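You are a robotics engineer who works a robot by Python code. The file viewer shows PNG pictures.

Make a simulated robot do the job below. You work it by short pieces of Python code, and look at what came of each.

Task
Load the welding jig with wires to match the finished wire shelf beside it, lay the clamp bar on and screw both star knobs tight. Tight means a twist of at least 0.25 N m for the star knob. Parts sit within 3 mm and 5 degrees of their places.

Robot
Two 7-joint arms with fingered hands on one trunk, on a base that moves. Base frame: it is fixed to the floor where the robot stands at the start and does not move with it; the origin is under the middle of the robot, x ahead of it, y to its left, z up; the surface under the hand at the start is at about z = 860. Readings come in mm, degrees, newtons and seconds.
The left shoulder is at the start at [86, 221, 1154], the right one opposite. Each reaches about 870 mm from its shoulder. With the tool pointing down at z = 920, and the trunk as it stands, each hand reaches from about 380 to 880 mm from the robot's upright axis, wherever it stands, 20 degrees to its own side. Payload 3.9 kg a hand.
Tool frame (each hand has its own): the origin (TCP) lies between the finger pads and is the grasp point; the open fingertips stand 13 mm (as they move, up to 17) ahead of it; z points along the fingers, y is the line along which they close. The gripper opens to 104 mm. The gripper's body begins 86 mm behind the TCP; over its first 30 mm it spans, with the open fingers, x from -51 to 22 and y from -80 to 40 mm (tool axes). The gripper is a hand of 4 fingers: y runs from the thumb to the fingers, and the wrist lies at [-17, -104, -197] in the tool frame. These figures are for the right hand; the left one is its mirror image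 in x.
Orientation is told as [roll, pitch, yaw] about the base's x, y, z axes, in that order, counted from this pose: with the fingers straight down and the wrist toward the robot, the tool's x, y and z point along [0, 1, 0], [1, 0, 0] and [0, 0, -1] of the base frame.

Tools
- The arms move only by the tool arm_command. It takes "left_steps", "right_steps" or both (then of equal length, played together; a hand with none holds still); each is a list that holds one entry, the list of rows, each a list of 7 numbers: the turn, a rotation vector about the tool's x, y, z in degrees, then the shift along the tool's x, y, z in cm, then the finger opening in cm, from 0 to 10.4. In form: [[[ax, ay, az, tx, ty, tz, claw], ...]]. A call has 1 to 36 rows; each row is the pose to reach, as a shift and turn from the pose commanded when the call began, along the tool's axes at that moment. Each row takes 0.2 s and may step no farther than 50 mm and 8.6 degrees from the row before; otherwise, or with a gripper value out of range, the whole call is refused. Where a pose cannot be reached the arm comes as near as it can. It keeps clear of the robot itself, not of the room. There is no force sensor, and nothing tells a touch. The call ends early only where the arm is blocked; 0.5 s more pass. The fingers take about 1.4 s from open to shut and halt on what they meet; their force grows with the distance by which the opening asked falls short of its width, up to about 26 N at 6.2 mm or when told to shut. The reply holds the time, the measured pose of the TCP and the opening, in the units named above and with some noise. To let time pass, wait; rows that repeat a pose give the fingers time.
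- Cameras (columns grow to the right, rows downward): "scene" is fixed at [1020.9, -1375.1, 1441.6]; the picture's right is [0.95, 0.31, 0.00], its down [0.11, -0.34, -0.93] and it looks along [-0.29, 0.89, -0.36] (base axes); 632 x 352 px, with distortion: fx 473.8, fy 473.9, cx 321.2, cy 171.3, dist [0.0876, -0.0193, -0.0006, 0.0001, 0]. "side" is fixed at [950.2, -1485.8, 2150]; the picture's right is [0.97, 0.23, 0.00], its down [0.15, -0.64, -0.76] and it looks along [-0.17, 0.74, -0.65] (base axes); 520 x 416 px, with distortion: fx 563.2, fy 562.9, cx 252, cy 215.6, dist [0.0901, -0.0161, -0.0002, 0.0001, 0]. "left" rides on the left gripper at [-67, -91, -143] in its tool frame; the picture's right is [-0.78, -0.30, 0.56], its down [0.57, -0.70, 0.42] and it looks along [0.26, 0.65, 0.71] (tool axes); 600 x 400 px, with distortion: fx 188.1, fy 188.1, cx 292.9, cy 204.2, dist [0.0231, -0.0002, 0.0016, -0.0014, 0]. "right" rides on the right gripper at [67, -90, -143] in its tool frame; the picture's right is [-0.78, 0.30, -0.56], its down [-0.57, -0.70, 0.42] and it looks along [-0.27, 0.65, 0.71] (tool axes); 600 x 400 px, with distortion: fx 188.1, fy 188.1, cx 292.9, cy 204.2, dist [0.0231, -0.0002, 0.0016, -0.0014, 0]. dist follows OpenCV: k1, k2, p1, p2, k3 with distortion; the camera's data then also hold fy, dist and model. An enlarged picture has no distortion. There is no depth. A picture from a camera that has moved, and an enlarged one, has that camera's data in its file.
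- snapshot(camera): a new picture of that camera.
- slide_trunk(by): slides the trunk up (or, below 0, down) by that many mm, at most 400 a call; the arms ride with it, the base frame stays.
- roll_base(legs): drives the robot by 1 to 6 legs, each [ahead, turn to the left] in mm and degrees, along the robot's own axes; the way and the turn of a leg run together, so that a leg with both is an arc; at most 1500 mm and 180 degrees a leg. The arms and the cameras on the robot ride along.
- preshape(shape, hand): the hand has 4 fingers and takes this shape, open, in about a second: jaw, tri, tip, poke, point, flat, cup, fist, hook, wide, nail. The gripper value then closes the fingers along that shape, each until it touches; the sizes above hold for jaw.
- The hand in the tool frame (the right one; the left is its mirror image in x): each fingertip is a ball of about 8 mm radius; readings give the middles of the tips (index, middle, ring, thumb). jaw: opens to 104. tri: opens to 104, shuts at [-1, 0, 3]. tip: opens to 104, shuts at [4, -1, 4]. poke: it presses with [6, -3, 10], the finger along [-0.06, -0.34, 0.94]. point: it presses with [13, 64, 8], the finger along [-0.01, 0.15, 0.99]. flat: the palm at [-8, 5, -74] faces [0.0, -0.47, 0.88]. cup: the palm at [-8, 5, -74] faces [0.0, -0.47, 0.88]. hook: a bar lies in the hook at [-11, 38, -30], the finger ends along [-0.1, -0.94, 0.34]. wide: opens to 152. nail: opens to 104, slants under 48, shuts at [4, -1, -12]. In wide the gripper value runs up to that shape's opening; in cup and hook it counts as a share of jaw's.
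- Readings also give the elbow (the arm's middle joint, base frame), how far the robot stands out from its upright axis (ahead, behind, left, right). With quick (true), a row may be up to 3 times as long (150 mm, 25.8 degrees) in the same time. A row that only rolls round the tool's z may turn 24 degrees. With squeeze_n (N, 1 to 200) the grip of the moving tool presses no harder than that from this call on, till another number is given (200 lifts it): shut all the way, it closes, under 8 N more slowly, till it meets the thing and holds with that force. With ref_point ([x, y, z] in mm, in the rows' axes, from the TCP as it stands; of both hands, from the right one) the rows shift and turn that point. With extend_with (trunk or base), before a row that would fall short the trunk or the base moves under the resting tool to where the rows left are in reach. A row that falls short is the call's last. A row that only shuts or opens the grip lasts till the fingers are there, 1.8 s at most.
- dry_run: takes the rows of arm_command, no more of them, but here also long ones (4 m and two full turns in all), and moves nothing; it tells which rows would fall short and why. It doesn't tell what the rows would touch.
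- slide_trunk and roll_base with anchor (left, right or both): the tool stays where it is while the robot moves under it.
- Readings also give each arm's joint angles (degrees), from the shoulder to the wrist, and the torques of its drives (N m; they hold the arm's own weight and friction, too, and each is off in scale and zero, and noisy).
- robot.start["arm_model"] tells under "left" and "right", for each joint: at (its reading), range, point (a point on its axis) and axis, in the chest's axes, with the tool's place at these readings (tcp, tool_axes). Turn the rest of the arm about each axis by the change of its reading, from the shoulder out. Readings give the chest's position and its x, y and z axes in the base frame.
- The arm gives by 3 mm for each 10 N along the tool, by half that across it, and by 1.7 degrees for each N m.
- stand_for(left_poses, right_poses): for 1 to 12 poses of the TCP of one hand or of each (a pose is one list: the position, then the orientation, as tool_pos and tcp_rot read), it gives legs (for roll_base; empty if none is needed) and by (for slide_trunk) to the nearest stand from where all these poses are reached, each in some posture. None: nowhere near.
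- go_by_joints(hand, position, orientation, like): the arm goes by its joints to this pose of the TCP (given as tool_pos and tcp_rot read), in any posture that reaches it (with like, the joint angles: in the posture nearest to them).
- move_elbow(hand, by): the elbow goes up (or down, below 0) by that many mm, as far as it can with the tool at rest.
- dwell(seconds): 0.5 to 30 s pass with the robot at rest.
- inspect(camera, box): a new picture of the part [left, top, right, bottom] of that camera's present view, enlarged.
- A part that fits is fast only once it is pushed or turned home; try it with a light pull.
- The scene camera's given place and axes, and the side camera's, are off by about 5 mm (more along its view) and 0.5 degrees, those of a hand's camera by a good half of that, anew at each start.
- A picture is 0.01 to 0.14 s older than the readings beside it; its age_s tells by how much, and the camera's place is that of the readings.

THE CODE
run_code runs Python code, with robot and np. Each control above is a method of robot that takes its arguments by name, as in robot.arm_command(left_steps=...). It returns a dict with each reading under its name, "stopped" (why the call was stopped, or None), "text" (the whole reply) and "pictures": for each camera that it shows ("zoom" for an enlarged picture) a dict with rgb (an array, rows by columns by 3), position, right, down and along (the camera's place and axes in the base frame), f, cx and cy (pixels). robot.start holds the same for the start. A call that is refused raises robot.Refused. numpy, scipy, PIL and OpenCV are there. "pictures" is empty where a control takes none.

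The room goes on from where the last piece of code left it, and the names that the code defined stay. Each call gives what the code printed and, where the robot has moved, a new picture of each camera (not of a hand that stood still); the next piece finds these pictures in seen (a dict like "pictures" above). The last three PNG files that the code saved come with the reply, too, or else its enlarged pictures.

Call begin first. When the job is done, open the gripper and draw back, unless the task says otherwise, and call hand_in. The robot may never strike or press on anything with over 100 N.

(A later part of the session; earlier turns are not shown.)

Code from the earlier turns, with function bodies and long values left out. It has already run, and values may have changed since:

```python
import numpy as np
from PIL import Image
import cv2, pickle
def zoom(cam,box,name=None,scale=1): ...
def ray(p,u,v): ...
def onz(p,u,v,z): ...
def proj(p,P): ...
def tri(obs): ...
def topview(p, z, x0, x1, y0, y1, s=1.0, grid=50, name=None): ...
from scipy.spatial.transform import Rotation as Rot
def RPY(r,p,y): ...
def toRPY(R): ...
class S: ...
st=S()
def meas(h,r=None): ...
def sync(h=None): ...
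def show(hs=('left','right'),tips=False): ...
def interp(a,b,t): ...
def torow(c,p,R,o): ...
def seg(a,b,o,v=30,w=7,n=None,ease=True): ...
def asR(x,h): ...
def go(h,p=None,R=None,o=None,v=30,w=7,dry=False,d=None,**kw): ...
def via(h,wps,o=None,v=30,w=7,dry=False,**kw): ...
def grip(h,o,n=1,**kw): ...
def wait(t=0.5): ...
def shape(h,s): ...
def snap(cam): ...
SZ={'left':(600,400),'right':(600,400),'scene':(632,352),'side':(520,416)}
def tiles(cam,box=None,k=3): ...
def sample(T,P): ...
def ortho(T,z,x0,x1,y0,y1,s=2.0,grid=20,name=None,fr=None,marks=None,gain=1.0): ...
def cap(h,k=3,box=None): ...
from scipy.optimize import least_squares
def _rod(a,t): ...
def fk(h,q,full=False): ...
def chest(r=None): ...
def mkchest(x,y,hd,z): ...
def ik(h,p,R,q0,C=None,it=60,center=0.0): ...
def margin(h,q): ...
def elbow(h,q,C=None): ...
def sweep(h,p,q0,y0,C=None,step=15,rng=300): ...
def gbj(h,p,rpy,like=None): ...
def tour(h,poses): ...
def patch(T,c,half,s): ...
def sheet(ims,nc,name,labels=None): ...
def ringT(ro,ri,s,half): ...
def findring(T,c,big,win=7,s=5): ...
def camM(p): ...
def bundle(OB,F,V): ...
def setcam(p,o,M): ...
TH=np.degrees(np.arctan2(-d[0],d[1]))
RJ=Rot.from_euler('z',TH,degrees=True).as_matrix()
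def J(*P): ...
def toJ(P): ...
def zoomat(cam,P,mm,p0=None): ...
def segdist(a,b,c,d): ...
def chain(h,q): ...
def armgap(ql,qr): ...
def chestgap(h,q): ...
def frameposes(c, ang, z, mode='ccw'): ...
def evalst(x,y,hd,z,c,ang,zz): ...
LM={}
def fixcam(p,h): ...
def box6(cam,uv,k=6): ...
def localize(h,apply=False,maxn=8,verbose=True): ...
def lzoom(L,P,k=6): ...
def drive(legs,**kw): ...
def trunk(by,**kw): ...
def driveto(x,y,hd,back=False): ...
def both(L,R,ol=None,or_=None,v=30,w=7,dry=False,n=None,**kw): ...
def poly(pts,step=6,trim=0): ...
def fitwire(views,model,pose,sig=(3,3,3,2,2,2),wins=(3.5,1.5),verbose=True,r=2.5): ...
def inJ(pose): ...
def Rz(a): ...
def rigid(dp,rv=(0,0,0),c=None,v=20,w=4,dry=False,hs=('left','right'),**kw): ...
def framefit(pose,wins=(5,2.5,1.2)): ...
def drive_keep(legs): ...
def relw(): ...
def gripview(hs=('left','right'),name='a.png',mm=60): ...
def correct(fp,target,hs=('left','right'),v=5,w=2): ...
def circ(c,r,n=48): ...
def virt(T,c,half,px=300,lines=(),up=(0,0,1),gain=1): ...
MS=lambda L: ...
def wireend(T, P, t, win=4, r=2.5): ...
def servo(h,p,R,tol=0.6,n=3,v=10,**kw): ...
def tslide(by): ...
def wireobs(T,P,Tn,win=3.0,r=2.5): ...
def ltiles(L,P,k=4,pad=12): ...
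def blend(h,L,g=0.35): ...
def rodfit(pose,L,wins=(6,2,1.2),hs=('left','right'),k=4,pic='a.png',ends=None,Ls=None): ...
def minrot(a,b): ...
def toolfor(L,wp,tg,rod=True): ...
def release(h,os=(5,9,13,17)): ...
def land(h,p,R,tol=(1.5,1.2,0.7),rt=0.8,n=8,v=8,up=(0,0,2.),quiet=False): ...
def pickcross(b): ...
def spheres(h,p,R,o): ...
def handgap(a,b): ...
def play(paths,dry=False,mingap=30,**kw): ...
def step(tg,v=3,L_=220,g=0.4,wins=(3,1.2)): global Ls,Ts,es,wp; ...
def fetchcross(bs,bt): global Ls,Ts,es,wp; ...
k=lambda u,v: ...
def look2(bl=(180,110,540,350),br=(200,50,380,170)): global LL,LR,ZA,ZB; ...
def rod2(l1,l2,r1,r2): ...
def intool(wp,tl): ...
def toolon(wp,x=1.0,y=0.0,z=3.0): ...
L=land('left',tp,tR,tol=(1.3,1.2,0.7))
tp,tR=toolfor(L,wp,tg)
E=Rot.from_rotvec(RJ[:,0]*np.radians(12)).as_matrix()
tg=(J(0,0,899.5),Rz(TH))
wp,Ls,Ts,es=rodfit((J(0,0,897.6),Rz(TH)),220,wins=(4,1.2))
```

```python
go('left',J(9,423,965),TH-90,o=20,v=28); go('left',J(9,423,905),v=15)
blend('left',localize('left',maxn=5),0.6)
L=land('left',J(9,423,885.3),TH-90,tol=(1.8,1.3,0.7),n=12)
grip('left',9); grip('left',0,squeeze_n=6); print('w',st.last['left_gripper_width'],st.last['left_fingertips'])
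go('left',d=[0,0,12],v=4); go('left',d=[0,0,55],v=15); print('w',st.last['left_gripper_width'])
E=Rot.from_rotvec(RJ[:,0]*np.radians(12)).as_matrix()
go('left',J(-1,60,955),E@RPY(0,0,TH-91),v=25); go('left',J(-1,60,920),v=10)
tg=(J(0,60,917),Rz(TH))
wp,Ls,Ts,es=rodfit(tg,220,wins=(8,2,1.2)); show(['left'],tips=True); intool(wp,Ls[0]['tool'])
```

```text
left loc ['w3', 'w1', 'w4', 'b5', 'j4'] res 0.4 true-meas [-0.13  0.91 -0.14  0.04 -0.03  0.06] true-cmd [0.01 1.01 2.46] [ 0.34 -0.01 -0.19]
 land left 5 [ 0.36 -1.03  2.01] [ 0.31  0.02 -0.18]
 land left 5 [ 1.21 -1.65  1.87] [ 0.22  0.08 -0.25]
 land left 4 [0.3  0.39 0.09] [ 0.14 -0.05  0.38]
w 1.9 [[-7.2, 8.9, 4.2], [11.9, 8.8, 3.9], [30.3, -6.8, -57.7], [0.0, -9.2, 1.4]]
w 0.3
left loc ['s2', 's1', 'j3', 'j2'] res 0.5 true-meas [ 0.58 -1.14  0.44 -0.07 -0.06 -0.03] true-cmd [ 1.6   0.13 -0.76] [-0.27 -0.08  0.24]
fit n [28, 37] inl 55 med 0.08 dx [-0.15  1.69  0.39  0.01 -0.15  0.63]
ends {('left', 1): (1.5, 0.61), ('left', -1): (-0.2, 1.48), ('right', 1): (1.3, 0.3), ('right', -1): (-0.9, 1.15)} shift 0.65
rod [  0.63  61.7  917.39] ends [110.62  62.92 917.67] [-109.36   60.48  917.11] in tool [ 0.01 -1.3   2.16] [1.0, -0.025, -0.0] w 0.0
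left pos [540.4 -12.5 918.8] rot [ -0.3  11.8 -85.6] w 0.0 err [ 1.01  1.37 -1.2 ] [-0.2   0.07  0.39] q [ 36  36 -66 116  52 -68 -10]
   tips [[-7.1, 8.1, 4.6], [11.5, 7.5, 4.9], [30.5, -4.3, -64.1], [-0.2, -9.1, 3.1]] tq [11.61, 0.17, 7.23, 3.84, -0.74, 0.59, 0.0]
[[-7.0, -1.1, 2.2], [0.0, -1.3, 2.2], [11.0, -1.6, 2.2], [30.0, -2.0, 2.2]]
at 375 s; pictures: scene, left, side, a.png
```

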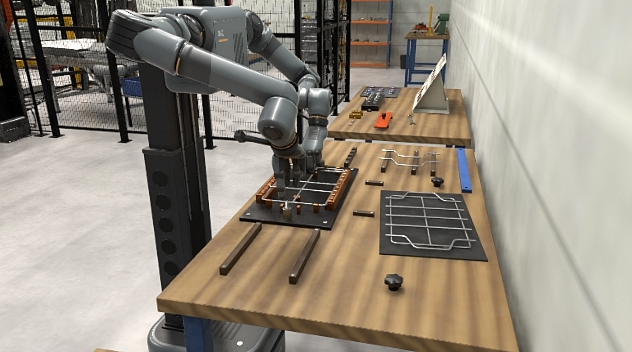

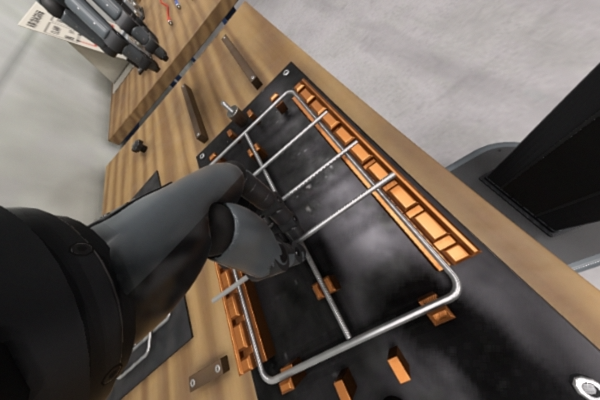

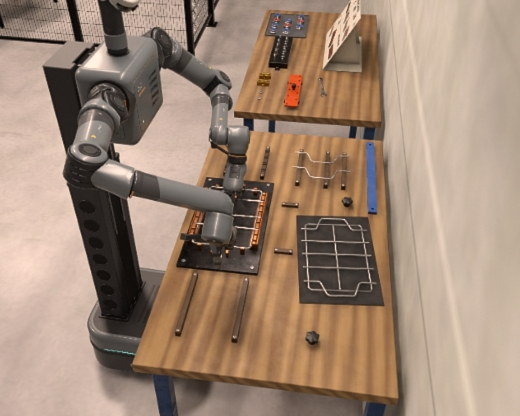

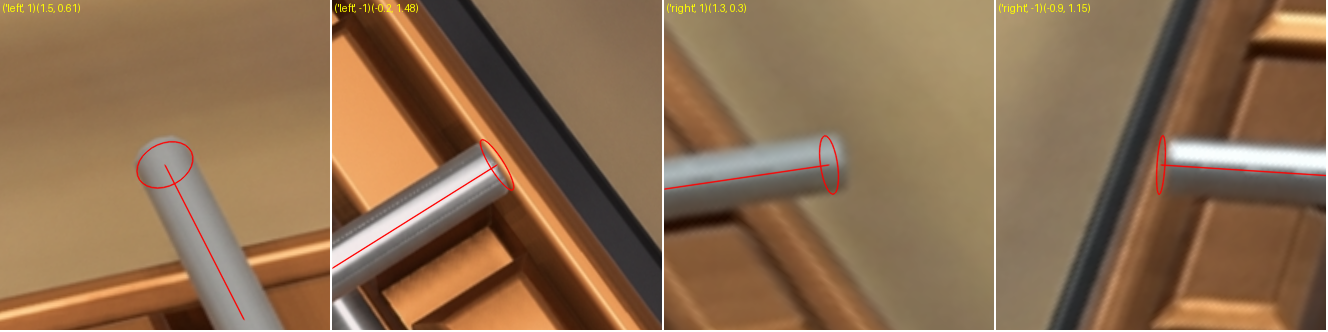

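```python
wp=(wp[0]+0.5*wp[1][:,0],wp[1]); blend('left',Ls[0],0.35)
go('left',*toolfor(Ls[0],wp,(J(0,60,909),Rz(TH))),v=6,w=3)
tg=(J(0,60,901.8),Rz(TH)); go('left',*toolfor(Ls[0],wp,tg),v=3,w=3)
wp,Ls,Ts,es=rodfit(tg,220,wins=(4,1.2)); show(['left'],tips=True); intool(wp,Ls[0]['tool'])
```

```text
left loc ['s2', 'j3'] res 0.7 true-meas [ 0.71 -1.26 -0.58 -0.01  0.05  0.1 ] true-cmd [ 0.22 -0.43  0.57] [ 0.17 -0.03  0.27]
fit n [31, 36] inl 54 med 0.08 dx [ 0.03 -0.37  0.83  0.01 -0.14 -0.16]
ends {('left', 1): (1.3, 1.02), ('left', -1): (0.9, 3.23), ('right', 1): (1.4, 0.42), ('right', -1): (0.5, 0.88)} shift 1.1
rod [  1.1   59.62 902.63] ends [111.1   59.31 902.9 ] [-108.9    59.94  902.36] in tool [ 1.43 -1.44  1.92] [1.0, -0.018, -0.003] w 0.0
left pos [539.4 -14.8 904.8] rot [ -0.3  11.9 -86.2] w 0.0 err [-0.59  0.73  1.14] [0.18 0.01 0.18] q [ 36  35 -68 114  51 -66 -12]
   tips [[-7.1, 8.1, 4.6], [11.5, 7.5, 4.9], [30.5, -4.3, -64.1], [-0.2, -9.1, 3.1]] tq [10.17, 0.01, 6.15, 3.65, -0.47, 0.52, 0.02]
[[-7.0, -1.3, 1.9], [0.0, -1.4, 1.9], [11.0, -1.6, 1.9], [30.0, -1.9, 1.8]]
at 378 s; pictures: scene, left, side, a.png
```

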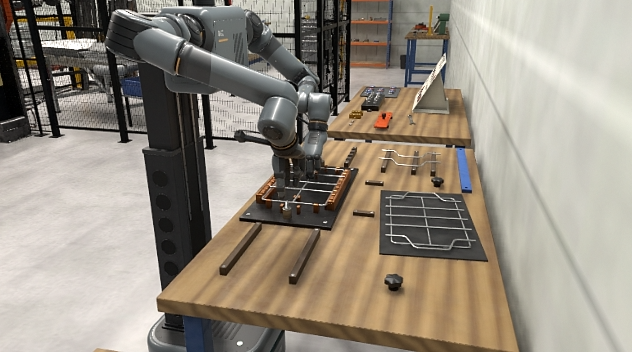

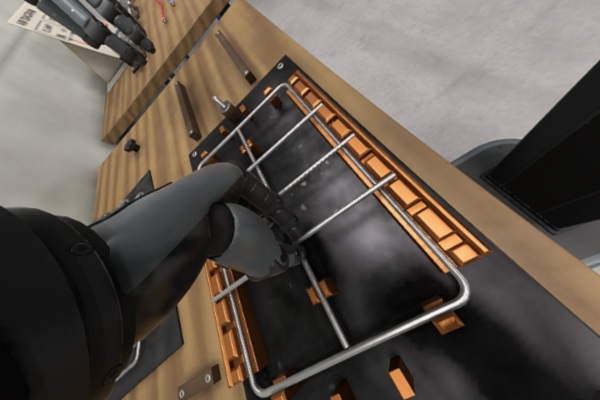

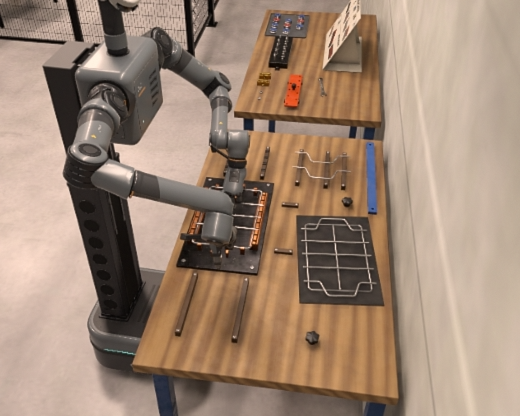

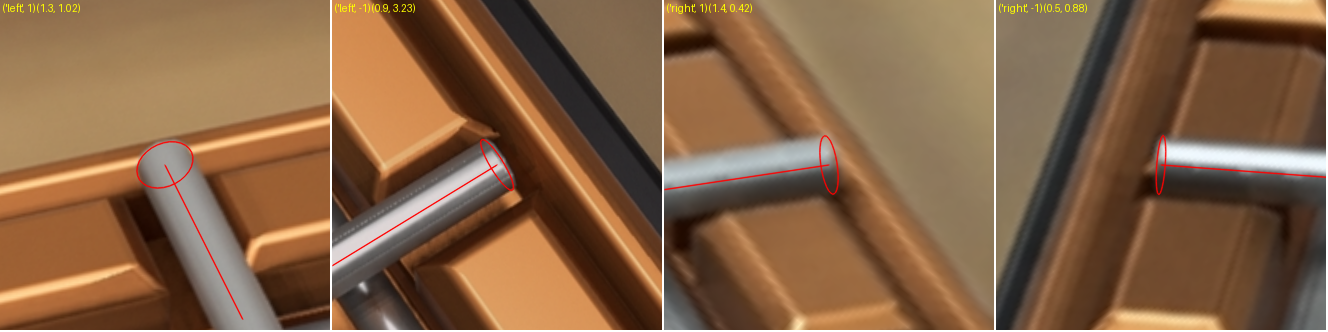

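```python
release('left',(4,7,10,13,17)); go('left',d=[0,0,45],v=8); go('left',J(30,70,965),TH-90,o=20,v=12)
wp,Ls,Ts,es=rodfit((J(0,60,897.6),Rz(TH)),220,wins=(4,1.2))
go('left',J(300,325,975),TH-90,v=28); LL=localize('left'); show(['left'])
TL=ltiles(LL,J(np.array([[a,b,882.5] for a in (180,420) for b in (260,440)])),4)
ortho(TL,882.6,170,430,240,460,4,grid=10,fr=J,name='b.png')
```

```text
left loc ['s2', 's1', 'j3', 'f3'] res 0.5 true-meas [ 1.09 -0.57  0.41 -0.02 -0.08  0.01] true-cmd [1.01 0.5  1.41] [ 0.07  0.03 -0.04]
fit n [31, 40] inl 61 med 0.09 dx [-0.03  0.34 -0.14  0.   -0.04  0.27]
ends {('left', 1): (3.9, 0.19), ('left', -1): (1.0, 3.43), ('right', 1): (1.7, 0.78), ('right', -1): (-0.2, 1.56)} shift 1.0
rod [  1.    60.35 897.46] ends [111.    60.86 897.54] [-109.     59.84  897.38] in tool [-30.02  10.17  68.95] [1.0, -0.005, -0.001] w 21.5
left loc ['b5', 'b6', 'w2', 'j1', 's1', 's2'] res 0.5 true-meas [ 0.38 -0.35  0.35 -0.01  0.05  0.02] true-cmd [-0.09 -0.47  0.75] [ 0.09  0.06 -0.04]
left pos [815.4 276.5 975.4] rot [  0.    0.1 -85. ] w 21.5 err [-0.47 -0.12  0.4 ] [ 0.1   0.01 -0.06] q [ 64  32 -40  30  96 -82 -88]
at 389 s; pictures: scene, left, side, a.png, b.png
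```

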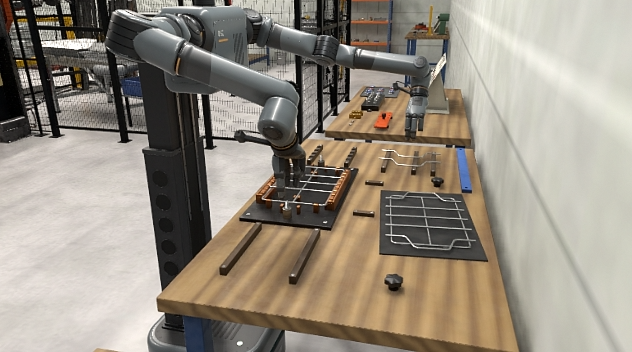

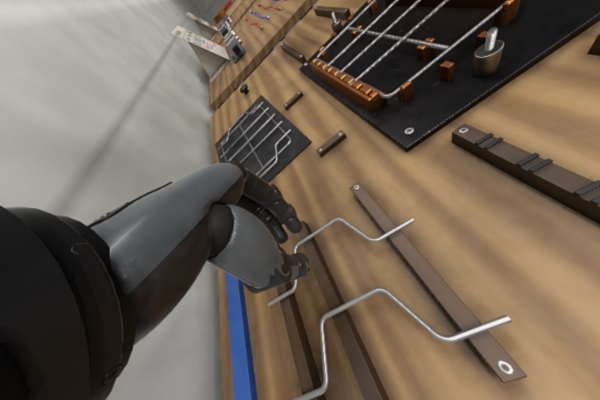

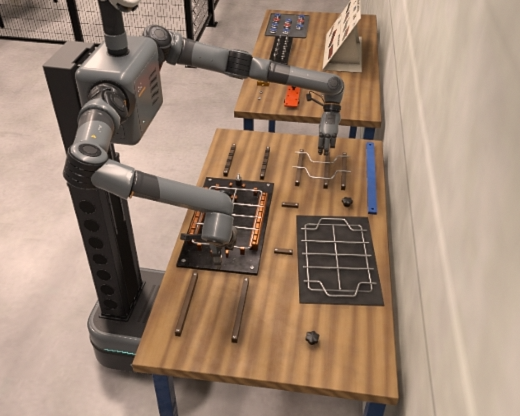

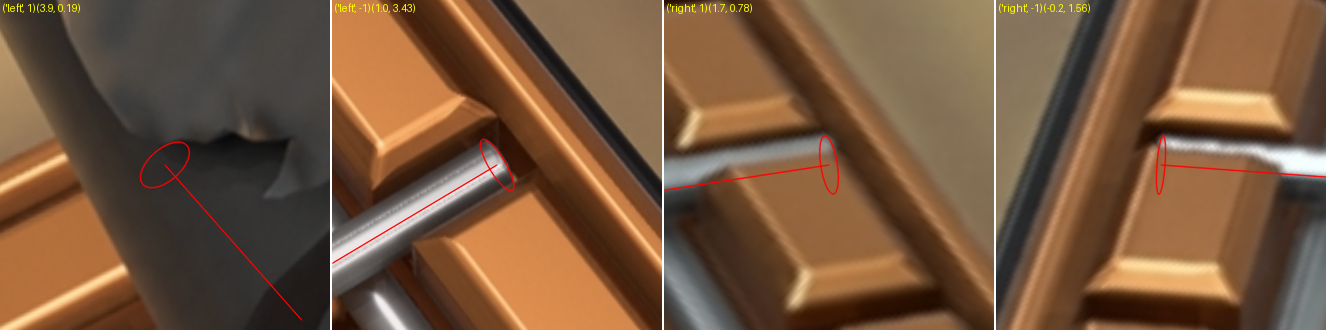

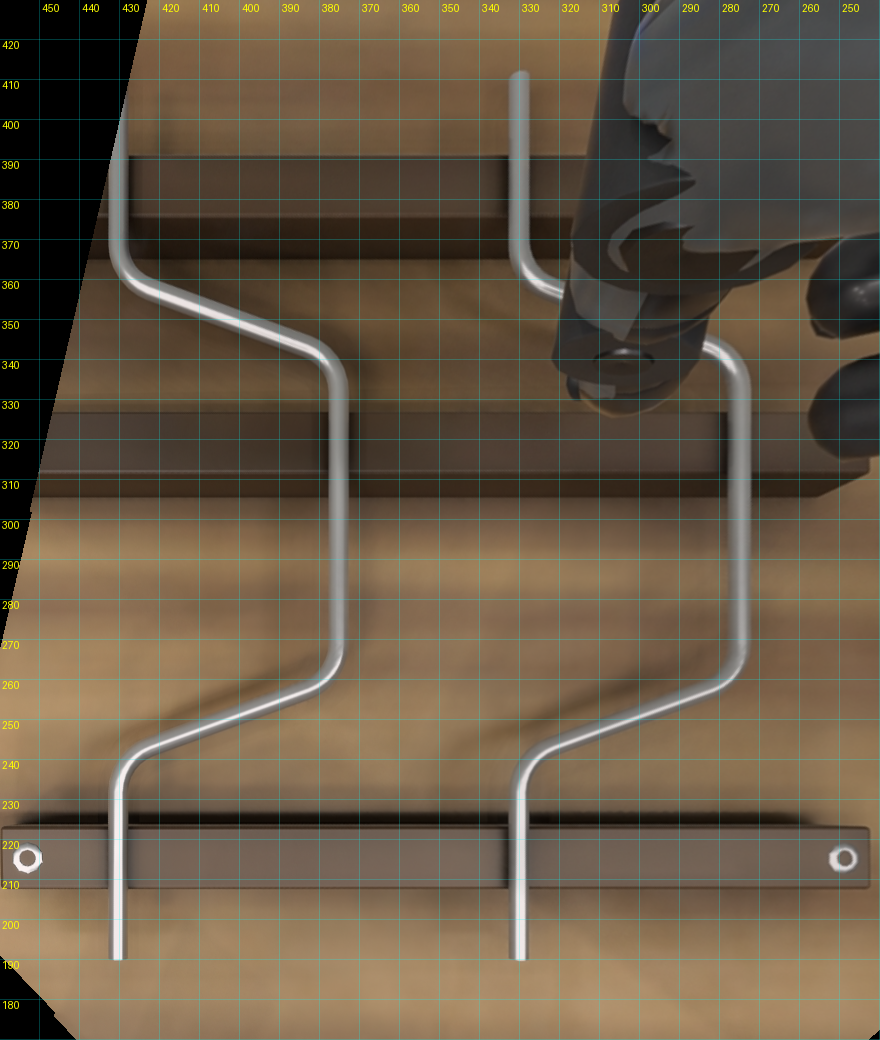

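```python
blend('left',LL,0.6)
# bent wire model: origin at the middle of the ends' axis, x along it, bulge toward -y
BENT=[((-107,0,0),(-69,0,0)),((69,0,0),(107,0,0)),((-57,-8.3,0),(-43,-46.7,0)),((57,-8.3,0),(43,-46.7,0)),((-32,-55,0),(32,-55,0))]
MB=poly(BENT,step=3.5)
BL=np.array([(-110,0,0),(-60,0,0),(-40,-55,0),(40,-55,0),(60,0,0),(110,0,0)],float)
for b in (330,430.5):
    print(inJ(fitwire([TL],MB,(J(300,b,882.6),Rz(TH)),sig=(3,3,.01,.01,.01,2),wins=(2,1.2))))
go('left',J(289.5,275,910),TH-90,o=20,v=15)
L=land('left',J(289.5,275,892),TH-90,tol=(1.2,1.5,2),n=4)
go('left',J(289.5,275,875.5),v=5); show(['left'],tips=True); L=localize('left')
gripview(['left'])
```

```text
fit n [54] inl 45 med 0.06 dx [ 1.93  0.4   0.   -0.    0.   -0.02]
(array([301.96, 330.23, 882.6 ]), array([-0.  ,  0.  , -0.02]))
fit n [48] inl 46 med 0.09 dx [ 0.64 -0.07 -0.   -0.    0.   -0.08]
(array([300.64, 430.38, 882.6 ]), array([-0.  ,  0.  , -0.08]))
!!! STOP/SHORT None
clock: 390.7
left_tool_pos: [808.1, 227.7, 909.8]
left_tcp_rot: [0.0, 0.1, -85.0]
left_gripper_width: 21.5
left_shape: tri
left_fingertips: [[-7.5, 17.2, 3.7], [11.2, 16.9, 4.4], [30.0, -8.2, -54.1], [0.2, -18.4, 3.1]]
left_joint angles: [64.4, 20.7, -37.7, 17.3, 91.5, -75.7, -93.5]
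left_joint torques: [20.66, 4.11, 2.3, 3.0, 0.02, -0.14, -0.02]
left_elbow: [493.1, 267.7, 1242.8]
left hand out of reach, approached as far as the arm can: row 1 (row 1: the arm is stretched; short by 3.0 mm and 0.0 degrees)
right_tool_pos: [603.4, -370.0, 1001.0]
right_tcp_rot: [-0.1, 0.1, 95.0]
right_gripper_wid
Traceback (most recent call last):
  File "code5", line 53, in go
    return play({h:seg(c,(p,asR(R,h)),st.op[h] if o is None else o,v,w)},dry=dry,**kw)
  File "code47", line 16, in play
    return _play2(paths,dry,**kw)
  File "code21", line 4, in play
    r=_play(paths,dry,**kw)
  File "code5", line 37, in play
    raise RuntimeError('move short')
RuntimeError: move short
at 391 s; pictures: scene, left, side
```

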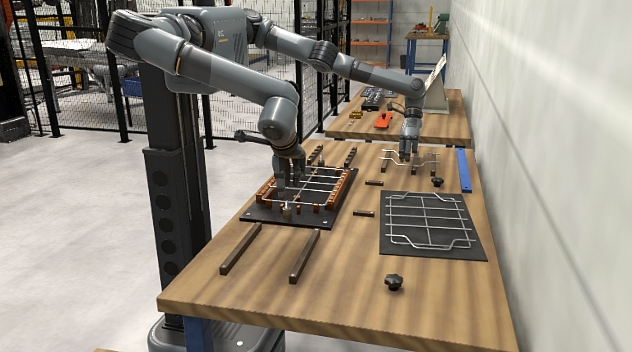

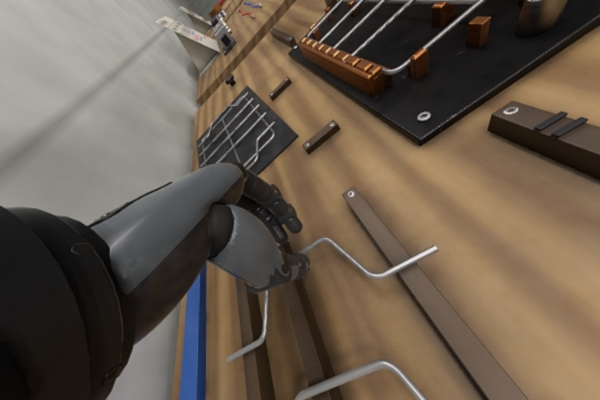

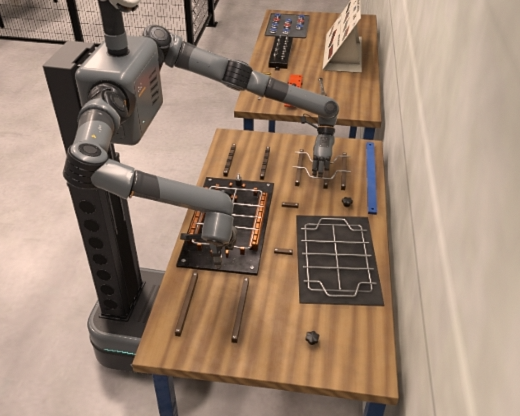

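```python
sync('left'); go('left',d=[0,0,25])
st.last=robot.slide_trunk(by=-85.,anchor='both'); print(st.last['text'][:100],st.last['chest position']); wait(0.5); sync(); show()
for seg_ in BENT[2:4]:
    print(inJ(fitwire([TL],poly([seg_],step=2),(J(300.2,430.4,882.6),Rz(TH)),sig=(3,.01,.01,.01,.01,.01),wins=(3,1.2))))
print(go('left',J(289.5,275,872),TH-90,dry=True)['text'])
L=localize('left',apply=True)
L=land('left',J(289.5,275,895),TH-90,tol=(1.2,1.5,2),n=4)
go('left',J(289.5,275,875.5),v=5); show(['left'],tips=True); L=localize('left')
gripview(['left'])
```

```text
clock: 393.6
left_tool_pos: [807.7, 226.5, 936.0]
left_tcp_rot: [0.0, 0.1, -85.0]
left_gripper_width [145.0, 1.3, 1244.4]
left pos [807.6 226.4 935.5] rot [ -0.1   0.1 -85. ] w 21.5 err [0. 0. 0.] [0. 0. 0.] q [ 56  36 -34  56  90 -83 -70]
right pos [ 602.3 -370.   999.7] rot [-0.1  0.1 95. ] w 59.8 err [0. 0. 0.] [0. 0. 0.] q [ 44 102 -55 104 139 -71 -89]
fit n [12] inl 12 med 0.05 dx [ 0.56  0.    0.   -0.   -0.    0.  ]
(array([300.75, 430.35, 882.6 ]), array([-0., -0.,  0.]))
fit n [21] inl 21 med 0.0 dx [ 0.35 -0.    0.   -0.   -0.    0.  ]
(array([300.54, 430.37, 882.6 ]), array([-0., -0.,  0.]))
every row is in reach
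left fingertips at the last pose, as now bent (base frame): [[804.0, 209.0, 869.0], [823.0, 210.0, 868.0], [839.0, 236.0, 926.0], [808.0, 245.0, 869.0]]
left loc ['b6', 'b4', 'w2', 'j1', 's1', 's2'] res 0.8 true-meas [ 1.38 -0.48 -0.32  0.01 -0.04  0.07] true-cmd [ 1.38 -0.58 -0.32] [ 0.01 -0.04  0.07]
 land left 5 [ 0.04 -0.65 -0.21] [ 0.15  0.12 -0.1 ]
left pos [808.8 226.6 876.5] rot [ -0.1   0.1 -85. ] w 21.5 err [-1.01  0.71  1.  ] [ 0.06  0.09 -0.03] q [ 56  31 -35  45  88 -79 -78]
   tips [[-7.5, 17.2, 3.7], [11.2, 16.9, 4.4], [30.0, -8.2, -54.1], [0.2, -18.4, 3.1]] tq [19.55, 4.21, 5.22, 3.13, -0.09, 0.16, 0.06]
left loc ['b6', 'w2', 'j1', 's1', 's2'] res 0.7 true-meas [ 0.23 -0.43 -0.09  0.01  0.    0.02] true-cmd [-0.79  0.18  1.11] [ 0.08 -0.01 -0.02]
at 399 s; pictures: scene, left, side, a.png
```

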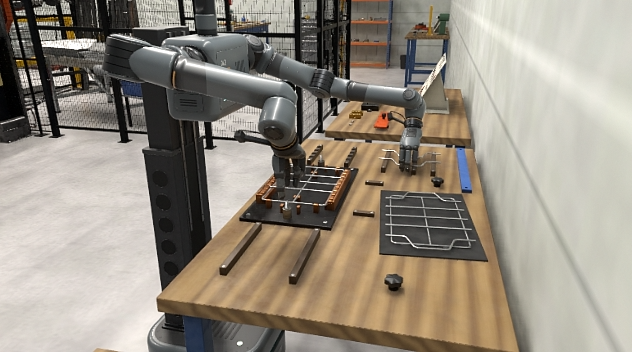

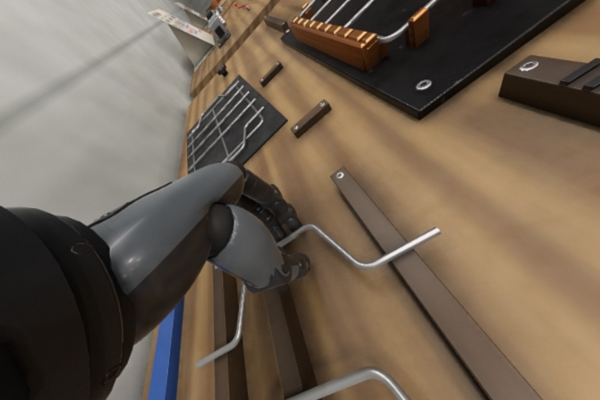

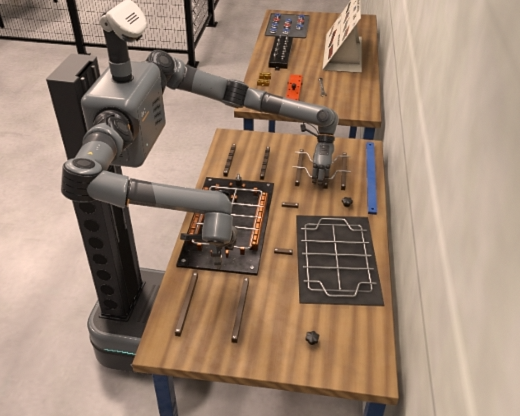

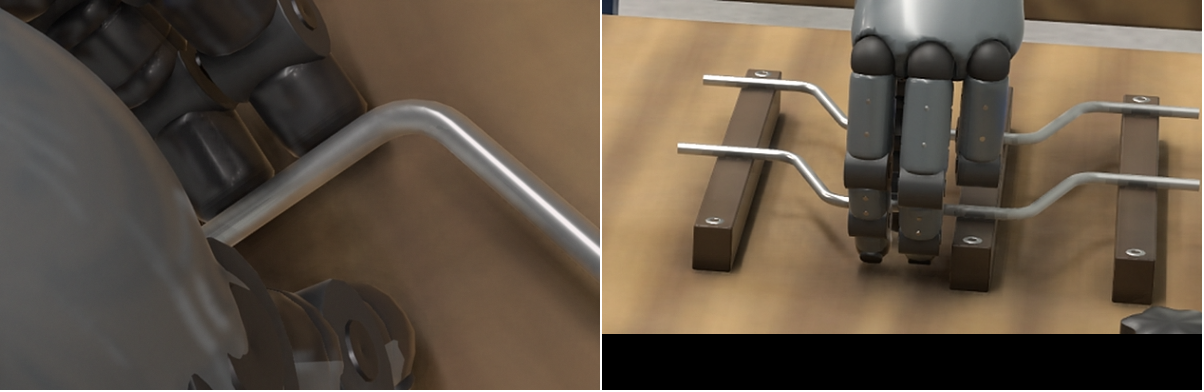

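```python
go('left',J(290.5,275,874.5),v=3); L=localize('left')
play({'left':[(*st.cmd['left'],o) for o in (14,9,5)]}); grip('left',0,squeeze_n=5); show(['left'],tips=True)
def arc(a,b0,z0,sg,ph0,ph1,r=55,dz=-9.5,R=None,step=5):
    n=max(2,int(np.ceil(abs(ph1-ph0)/step))); R=st.cmd['left'][1] if R is None else R; c=st.cmd['left']; P=[]
    for i,ph in enumerate(np.linspace(ph0,ph1,n+1)[1:]):
        Ri=interp(c,(c[0],R),(i+1)/n)[1]
        W=J(a[0]+(a[1]-a[0])*(i+1)/n,b0+sg*r*np.cos(np.radians(ph)),z0+r*np.sin(np.radians(ph)))
        P.append((W-Ri@np.array([0,0,dz]),Ri,st.op['left']))
    play({'left':P})
arc((290.5,290.5),330,882.6,-1,0,45); wait(0.5); show(['left'],tips=True)
gripview(['left'],mm=120)
```

```text
left loc ['b6', 'w2', 'j1', 's1', 's2'] res 0.8 true-meas [ 1.12 -0.73  0.24  0.04  0.06  0.02] true-cmd [0.61 0.39 0.24] [ 0.1   0.15 -0.01]
left pos [810.4 227.1 874.5] rot [ -0.1   0.1 -85. ] w 0.0 err [-0.41  1.12  0.  ] [ 0.06  0.09 -0.03] q [ 57  30 -35  44  88 -79 -79]
   tips [[-7.2, 6.6, 4.6], [10.7, 2.8, 4.2], [30.2, -6.9, -57.3], [-0.3, -4.7, 2.4]] tq [19.67, 4.12, 5.11, 3.18, -0.01, 0.07, 0.02]
left pos [807.7 242.8 911.7] rot [ -0.1   0.1 -85. ] w 0.0 err [-1.69  0.77 -0.29] [ 0.06  0.09 -0.03] q [ 56  35 -33  51  89 -83 -75]
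   tips [[-6.8, 4.2, 3.9], [10.7, 2.8, 4.2], [30.0, -4.5, -63.3], [-0.3, -4.7, 2.4]] tq [19.55, 4.54, 5.86, 3.03, -0.08, 0.15, 0.03]
at 406 s; pictures: scene, left, side, a.png
```

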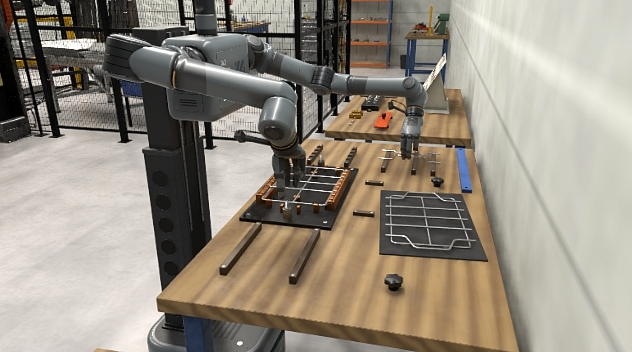

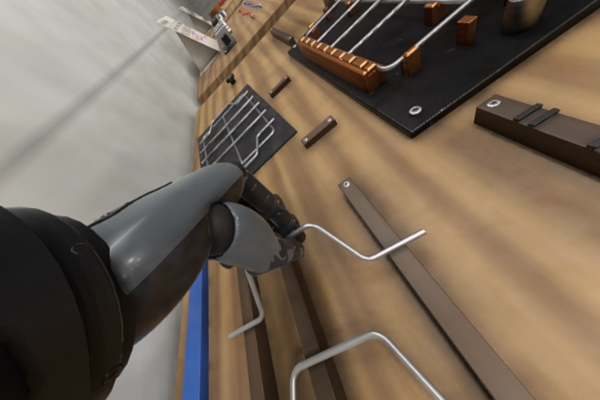

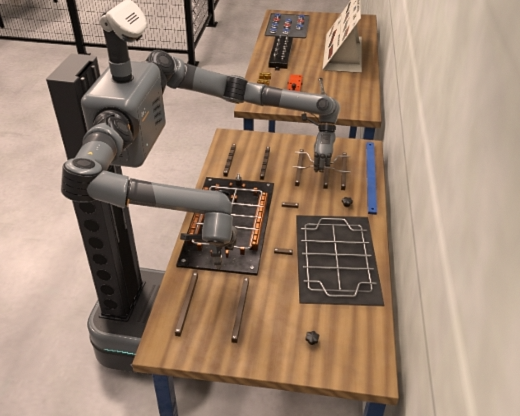

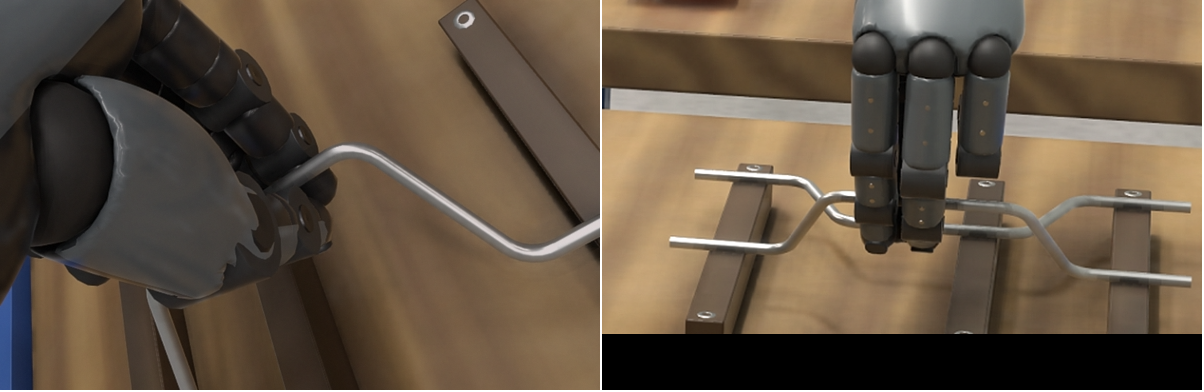

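```python
FIX={}
def calibfixed(cam):
    p0=snap(cam); o0=np.array(p0['position']);M0=camM(p0); T=tiles(cam,(190,120,480,300) if cam=='scene' else (150,130,380,350),6)
    x=np.zeros(6)
    def pose(x): return o0+x[:3],Rot.from_rotvec(np.radians(x[3:])).as_matrix()@M0
    # coarse: search a picture shift that puts bright rings on the landmarks
    best=[]; P=np.array(list(LM.values()))
    for dx in np.arange(-1.5,1.51,0.05):
        for dy in np.arange(-1.5,1.51,0.05):
            M=M0@Rot.from_rotvec(np.radians([dx,dy,0])).as_matrix(); Q=o0+(P-o0)@M@M0.T
            best.append((dx,dy,Q))
    Q=np.concatenate([b[2] for b in best]); s=sample(T,Q).min(1).reshape(len(best),-1); j=np.argmax(np.sort(s,1)[:,4:].mean(1))
    x[3:]=Rot.from_matrix(M0@Rot.from_rotvec(np.radians([best[j][0],best[j][1],0])).as_matrix()@M0.T).as_rotvec(degrees=True)
    for win in (12,5,3):
        o,M=pose(x); TT=[setcam(p,o,M) for p in T]; obs=[]
        for k,X in LM.items():
            Y,sc=findring(TT,X,k[0]=='j',win=win)
            if Y is not None and sc>0.5: d=Y-o; obs.append((k,M.T@d/np.linalg.norm(d)))
        def res(x):
            o,M=pose(x); r=[]
            for k,d in obs: w=M.T@(LM[k]-o); r+=list((w-np.linalg.norm(w)*d)/0.3)
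            return np.concatenate([r,x/[6,6,6,.6,.6,.6]])
        for fs in (6,2,1): x=least_squares(res,x,loss='cauchy',f_scale=fs).x
        rr=np.linalg.norm(res(x)[:-6].reshape(-1,3),axis=1)*0.3; print(cam,len(obs),x,np.round(rr,1))
    o,M=pose(x); FIX[cam]={'h':cam,'o':o,'M':M,'p0':setcam(p0,o,M)}
calibfixed('scene'); calibfixed('side')
Image.new('RGB',(8,8)).save('a.png')
```

```text
scene 22 [ 1.81  2.39  0.33  0.7   0.28 -0.04] [0.1 0.1 0.1 0.8 0.  0.  0.  0.  0.1 0.2 0.1 0.1 0.  0.  0.  0.1 0.  0.1 0.  0.1 0.1 0. ]
scene 22 [ 1.86  2.37  0.36  0.7   0.28 -0.04] [0.1 0.1 0.1 0.8 0.  0.  0.  0.  0.1 0.2 0.1 0.1 0.  0.  0.  0.1 0.1 0.  0.1 0.1 0.1 0. ]
scene 22 [ 1.85  2.37  0.36  0.7   0.28 -0.04] [0.1 0.1 0.1 0.8 0.  0.  0.  0.  0.1 0.2 0.1 0.1 0.  0.  0.  0.1 0.1 0.  0.1 0.1 0.1 0. ]
side 21 [ 1.72  2.38  0.64  0.27 -0.11 -0.24] [0.1 0.2 0.  0.1 0.1 0.2 0.1 0.  0.1 0.2 0.1 0.1 0.  0.2 0.2 0.1 0.1 0.1 0.  0.1 0.1]
side 21 [ 1.72  2.39  0.66  0.27 -0.11 -0.24] [0.1 0.2 0.  0.1 0.1 0.2 0.1 0.  0.1 0.2 0.1 0.1 0.  0.2 0.2 0.1 0.  0.1 0.  0.1 0.1]
side 21 [ 1.72  2.39  0.66  0.27 -0.11 -0.24] [0.1 0.2 0.  0.1 0.1 0.2 0.1 0.  0.1 0.2 0.1 0.1 0.  0.2 0.2 0.1 0.  0.1 0.  0.1 0.1]
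at 406 s; pictures: a.png
```

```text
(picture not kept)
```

```python
from scipy.optimize import minimize
from scipy.ndimage import map_coordinates
def ridge(p,c,r=2.5):
    f=p['f']/((c-p['position'])@p['along']); a=p['rgb'].astype(np.float32)
    w=np.log(np.clip(a[...,2]-0.6*np.maximum(a[...,0]-a[...,2]-10,0),0,255)+30)
    s=max(r*f*0.6,1); return np.clip(cv2.GaussianBlur(w,(0,0),s)-cv2.GaussianBlur(w,(0,0),s*3),-0.1,0.3)
def gsearch(imgs,Pm,pose,rng,piv,n=6000,seed=0):
    rs=np.random.RandomState(seed); c0,R0_=pose; Rg=[(p,ridge(p,c0)) for p in imgs]; rng=np.array(rng,float)
    def pts(X):
        E=Rot.from_rotvec(np.radians(X[:,3:]@RJ.T)).as_matrix(); W=Pm@R0_.T+c0-piv
        return np.einsum('nij,mj->nmi',E,W)+piv+(X[:,:3]@RJ.T)[:,None]
    def score(X):
        P=pts(X).reshape(-1,3); s=0
        for p,g in Rg:
            uv=proj(p,P); s=s+map_coordinates(g,[uv[:,1],uv[:,0]],order=1,cval=0).reshape(len(X),-1).mean(1)
        return s
    X=rs.uniform(-1,1,(n,6))*rng; s=score(X)
    for it,sg in enumerate((0.25,0.15,0.1,0.06,0.03,0.015)):
        top=X[np.argsort(-s)[:max(5,80//(it+1))]]; X=np.vstack([top,top[rs.randint(len(top),size=2500)]+rs.randn(2500,6)*rng*sg]); s=score(X)
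    x=X[np.argmax(s)]; E=Rot.from_rotvec(np.radians(RJ@x[3:])).as_matrix()
    return piv+E@(c0-piv)+RJ@x[:3],E@R0_
def boxzoom(L,P,pad=8):
    cam=L['h']; W,H=SZ[cam]; uv=proj(L['p0'],P); lo=uv.min(0)-pad; hi=uv.max(0)+pad; c=(lo+hi)/2
    hw=min(max((hi[0]-lo[0])/2,(hi[1]-lo[1])/2*W/H,W/12),W/2); hh=hw*H/W; c=np.clip(c,[hw,hh],[W-hw,H-hh])
    return setcam(zoom(cam,[int(round(v)) for v in (c[0]-hw,c[1]-hh,c[0]+hw,c[1]+hh)]),L['o'],L['M'])
def bentpose(a,b,z,ph):
    # ph: direction of the bulge, 0 = toward -b, 90 = up, 180 = toward +b
    return J(a,b,z),RJ@Rot.from_euler('x',-ph,degrees=True).as_matrix()
def bentfit(pose,rng=(6,5,5,20,10,20),cams=('left','scene','side'),pic='a.png',glob=True):
    Ls=[FIX[c] if c in FIX else localize(c,maxn=5,verbose=(c=='left')) for c in cams]; Pw=BL@pose[1].T+pose[0]
    imgs=[boxzoom(L,Pw,25 if L['h'] in ('left','right') else 9) for L in Ls]
    bp=gsearch(imgs,MB[0][::2],pose,rng,pose[0]+pose[1]@[0,-55,0]) if glob else pose
    Pw=BL@bp[1].T+bp[0]; Ts=[ltiles(L,Pw,3,pad=8) if L['h'] in ('left','right') else [im] for L,im in zip(Ls,imgs)]
    bp=fitwire(Ts,MB,bp,sig=(5,5,5,5,3,3),wins=(2,1.2)); Pw=BL@bp[1].T+bp[0]; ims=[]
    for p in imgs:
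        im=p['rgb'].copy(); cv2.polylines(im,[np.round(proj(p,Pw)*16).astype(np.int32)],False,(255,0,0),1,cv2.LINE_AA,4)
        ims.append(cv2.copyMakeBorder(im,0,420-im.shape[0],0,640-im.shape[1],0))
    sheet(ims,2,pic); u=-(RJ.T@bp[1][:,1]); tl=Ls[0].get('tool'); mid=bp[0]+bp[1]@[0,-55,0]
    print('bent ends',toJ(Pw[0]),toJ(Pw[-1]),'mid',toJ(mid),'ph',round(np.degrees(np.arctan2(u[2],-u[1])),1))
    if tl: print('  mid in tool',tl[1].T@(mid-tl[0]),(tl[1].T@bp[1][:,0]).round(3).tolist())
    return bp,Ls
bp,Ls=bentfit(bentpose(300.3,330,882.6,45))
```

```text
left loc ['b6', 'w2', 'j1', 's1', 's2'] res 0.8 true-meas [ 0.22 -0.52 -0.29  0.06  0.01  0.1 ] true-cmd [-1.46  0.25 -0.58] [0.12 0.1  0.07]
fit n [53, 36, 28] inl 90 med 0.13 dx [ 1.3   0.07 -1.81  0.25 -0.23 -0.06]
bent ends [190.95 331.69 882.43] [410.89 326.78 883.05] mid [299.94 290.18 921.46] ph 44.8
  mid in tool [ 10.86   1.29 -10.07] [1.0, 0.023, -0.005]
at 406 s; pictures: scene, side, a.png
```

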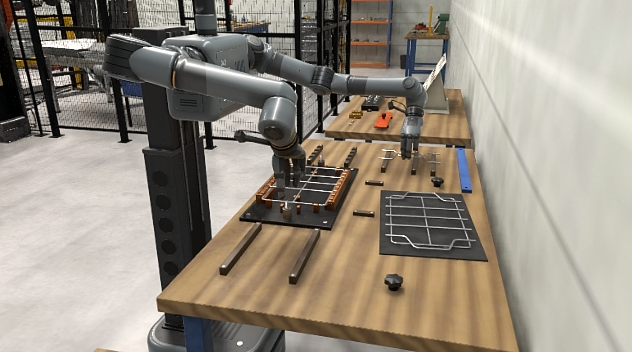

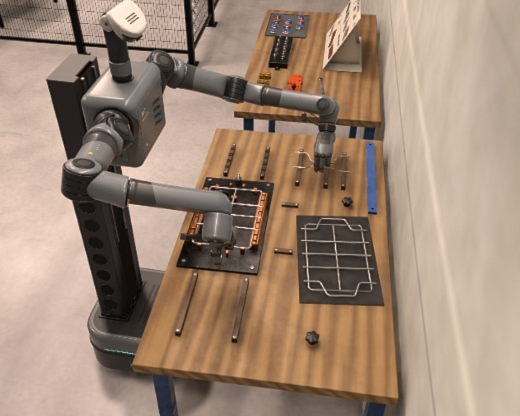

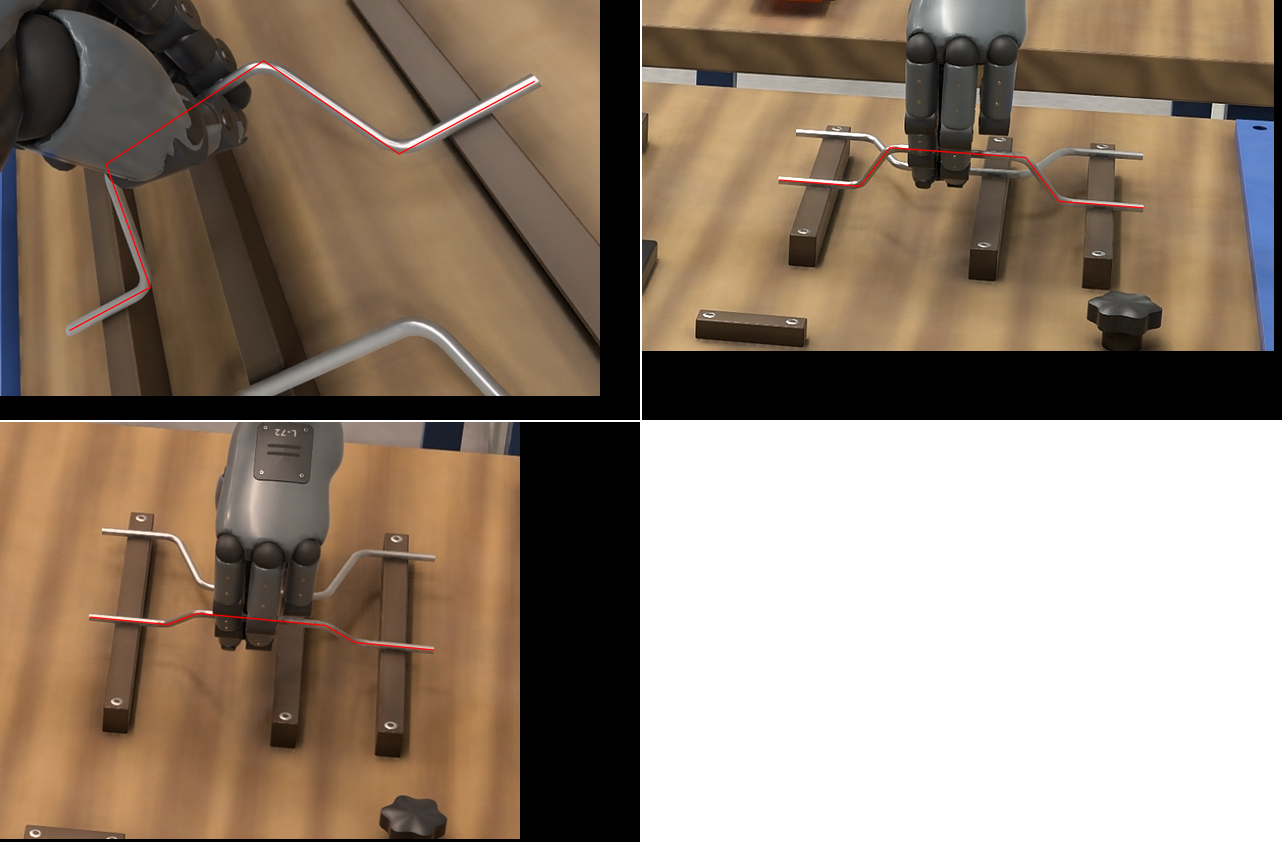

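```python
blend('left',Ls[0],0.3)
arc((290.5,290.5),329.5,882.6,-1,45,88,dz=-10)
go('left',d=[0,0,-3.5],v=2); go('left',d=RJ@np.array([9,0,0]),v=2); wait(0.5)
bp,Ls=bentfit(bentpose(300.3,330,882.6,88),pic='b.png')
go('left',d=[0,0,20],v=3); wait(1.0)
bp,Ls=bentfit(bentpose(300.3,330,899,90)); show(['left'],tips=True)
```

```text
left loc ['b5', 'b6', 'w2', 'j1', 's1'] res 0.5 true-meas [ 0.3  -0.6   0.21  0.02  0.08  0.04] true-cmd [-1.03 -0.16  0.75] [ 0.04  0.14 -0.01]
fit n [31, 43, 33] inl 97 med 0.12 dx [ 1.08 -0.36 -1.65 -0.05 -0.52 -0.77]
bent ends [192.75 348.86 882.1 ] [410.46 317.23 882.84] mid [300.52 326.87 937.11] ph 83.6
  mid in tool [  2.03   0.63 -12.31] [0.99, 0.144, -0.007]
left loc ['b5', 'b6', 'w2', 'j1', 's1'] res 0.5 true-meas [-0.29 -0.52 -0.08  0.    0.06 -0.02] true-cmd [-1.42  1.62  0.05] [ 0.02  0.11 -0.08]
fit n [30, 44, 29] inl 94 med 0.09 dx [ 0.62 -0.5  -1.53 -0.3  -0.39 -0.75]
bent ends [188.27 339.52 903.6 ] [407.02 318.16 893.99] mid [300.01 328.28 953.74] ph 89.4
  mid in tool [ 1.76  1.03 -9.63] [0.995, 0.096, 0.041]
left pos [814.  281.3 944.2] rot [ -0.1   0.1 -85. ] w 0.0 err [-1.13  2.14  0.13] [ 0.02  0.06 -0.06] q [ 60  36 -31  45  90 -88 -79]
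   tips [[-7.1, 6.1, 4.0], [11.4, 2.0, 4.3], [30.3, -5.0, -63.3], [-0.3, -4.7, 2.4]] tq [19.94, 4.68, 5.0, 3.26, 0.0, 0.1, -0.01]
at 418 s; pictures: scene, left, side, b.png, a.png
```

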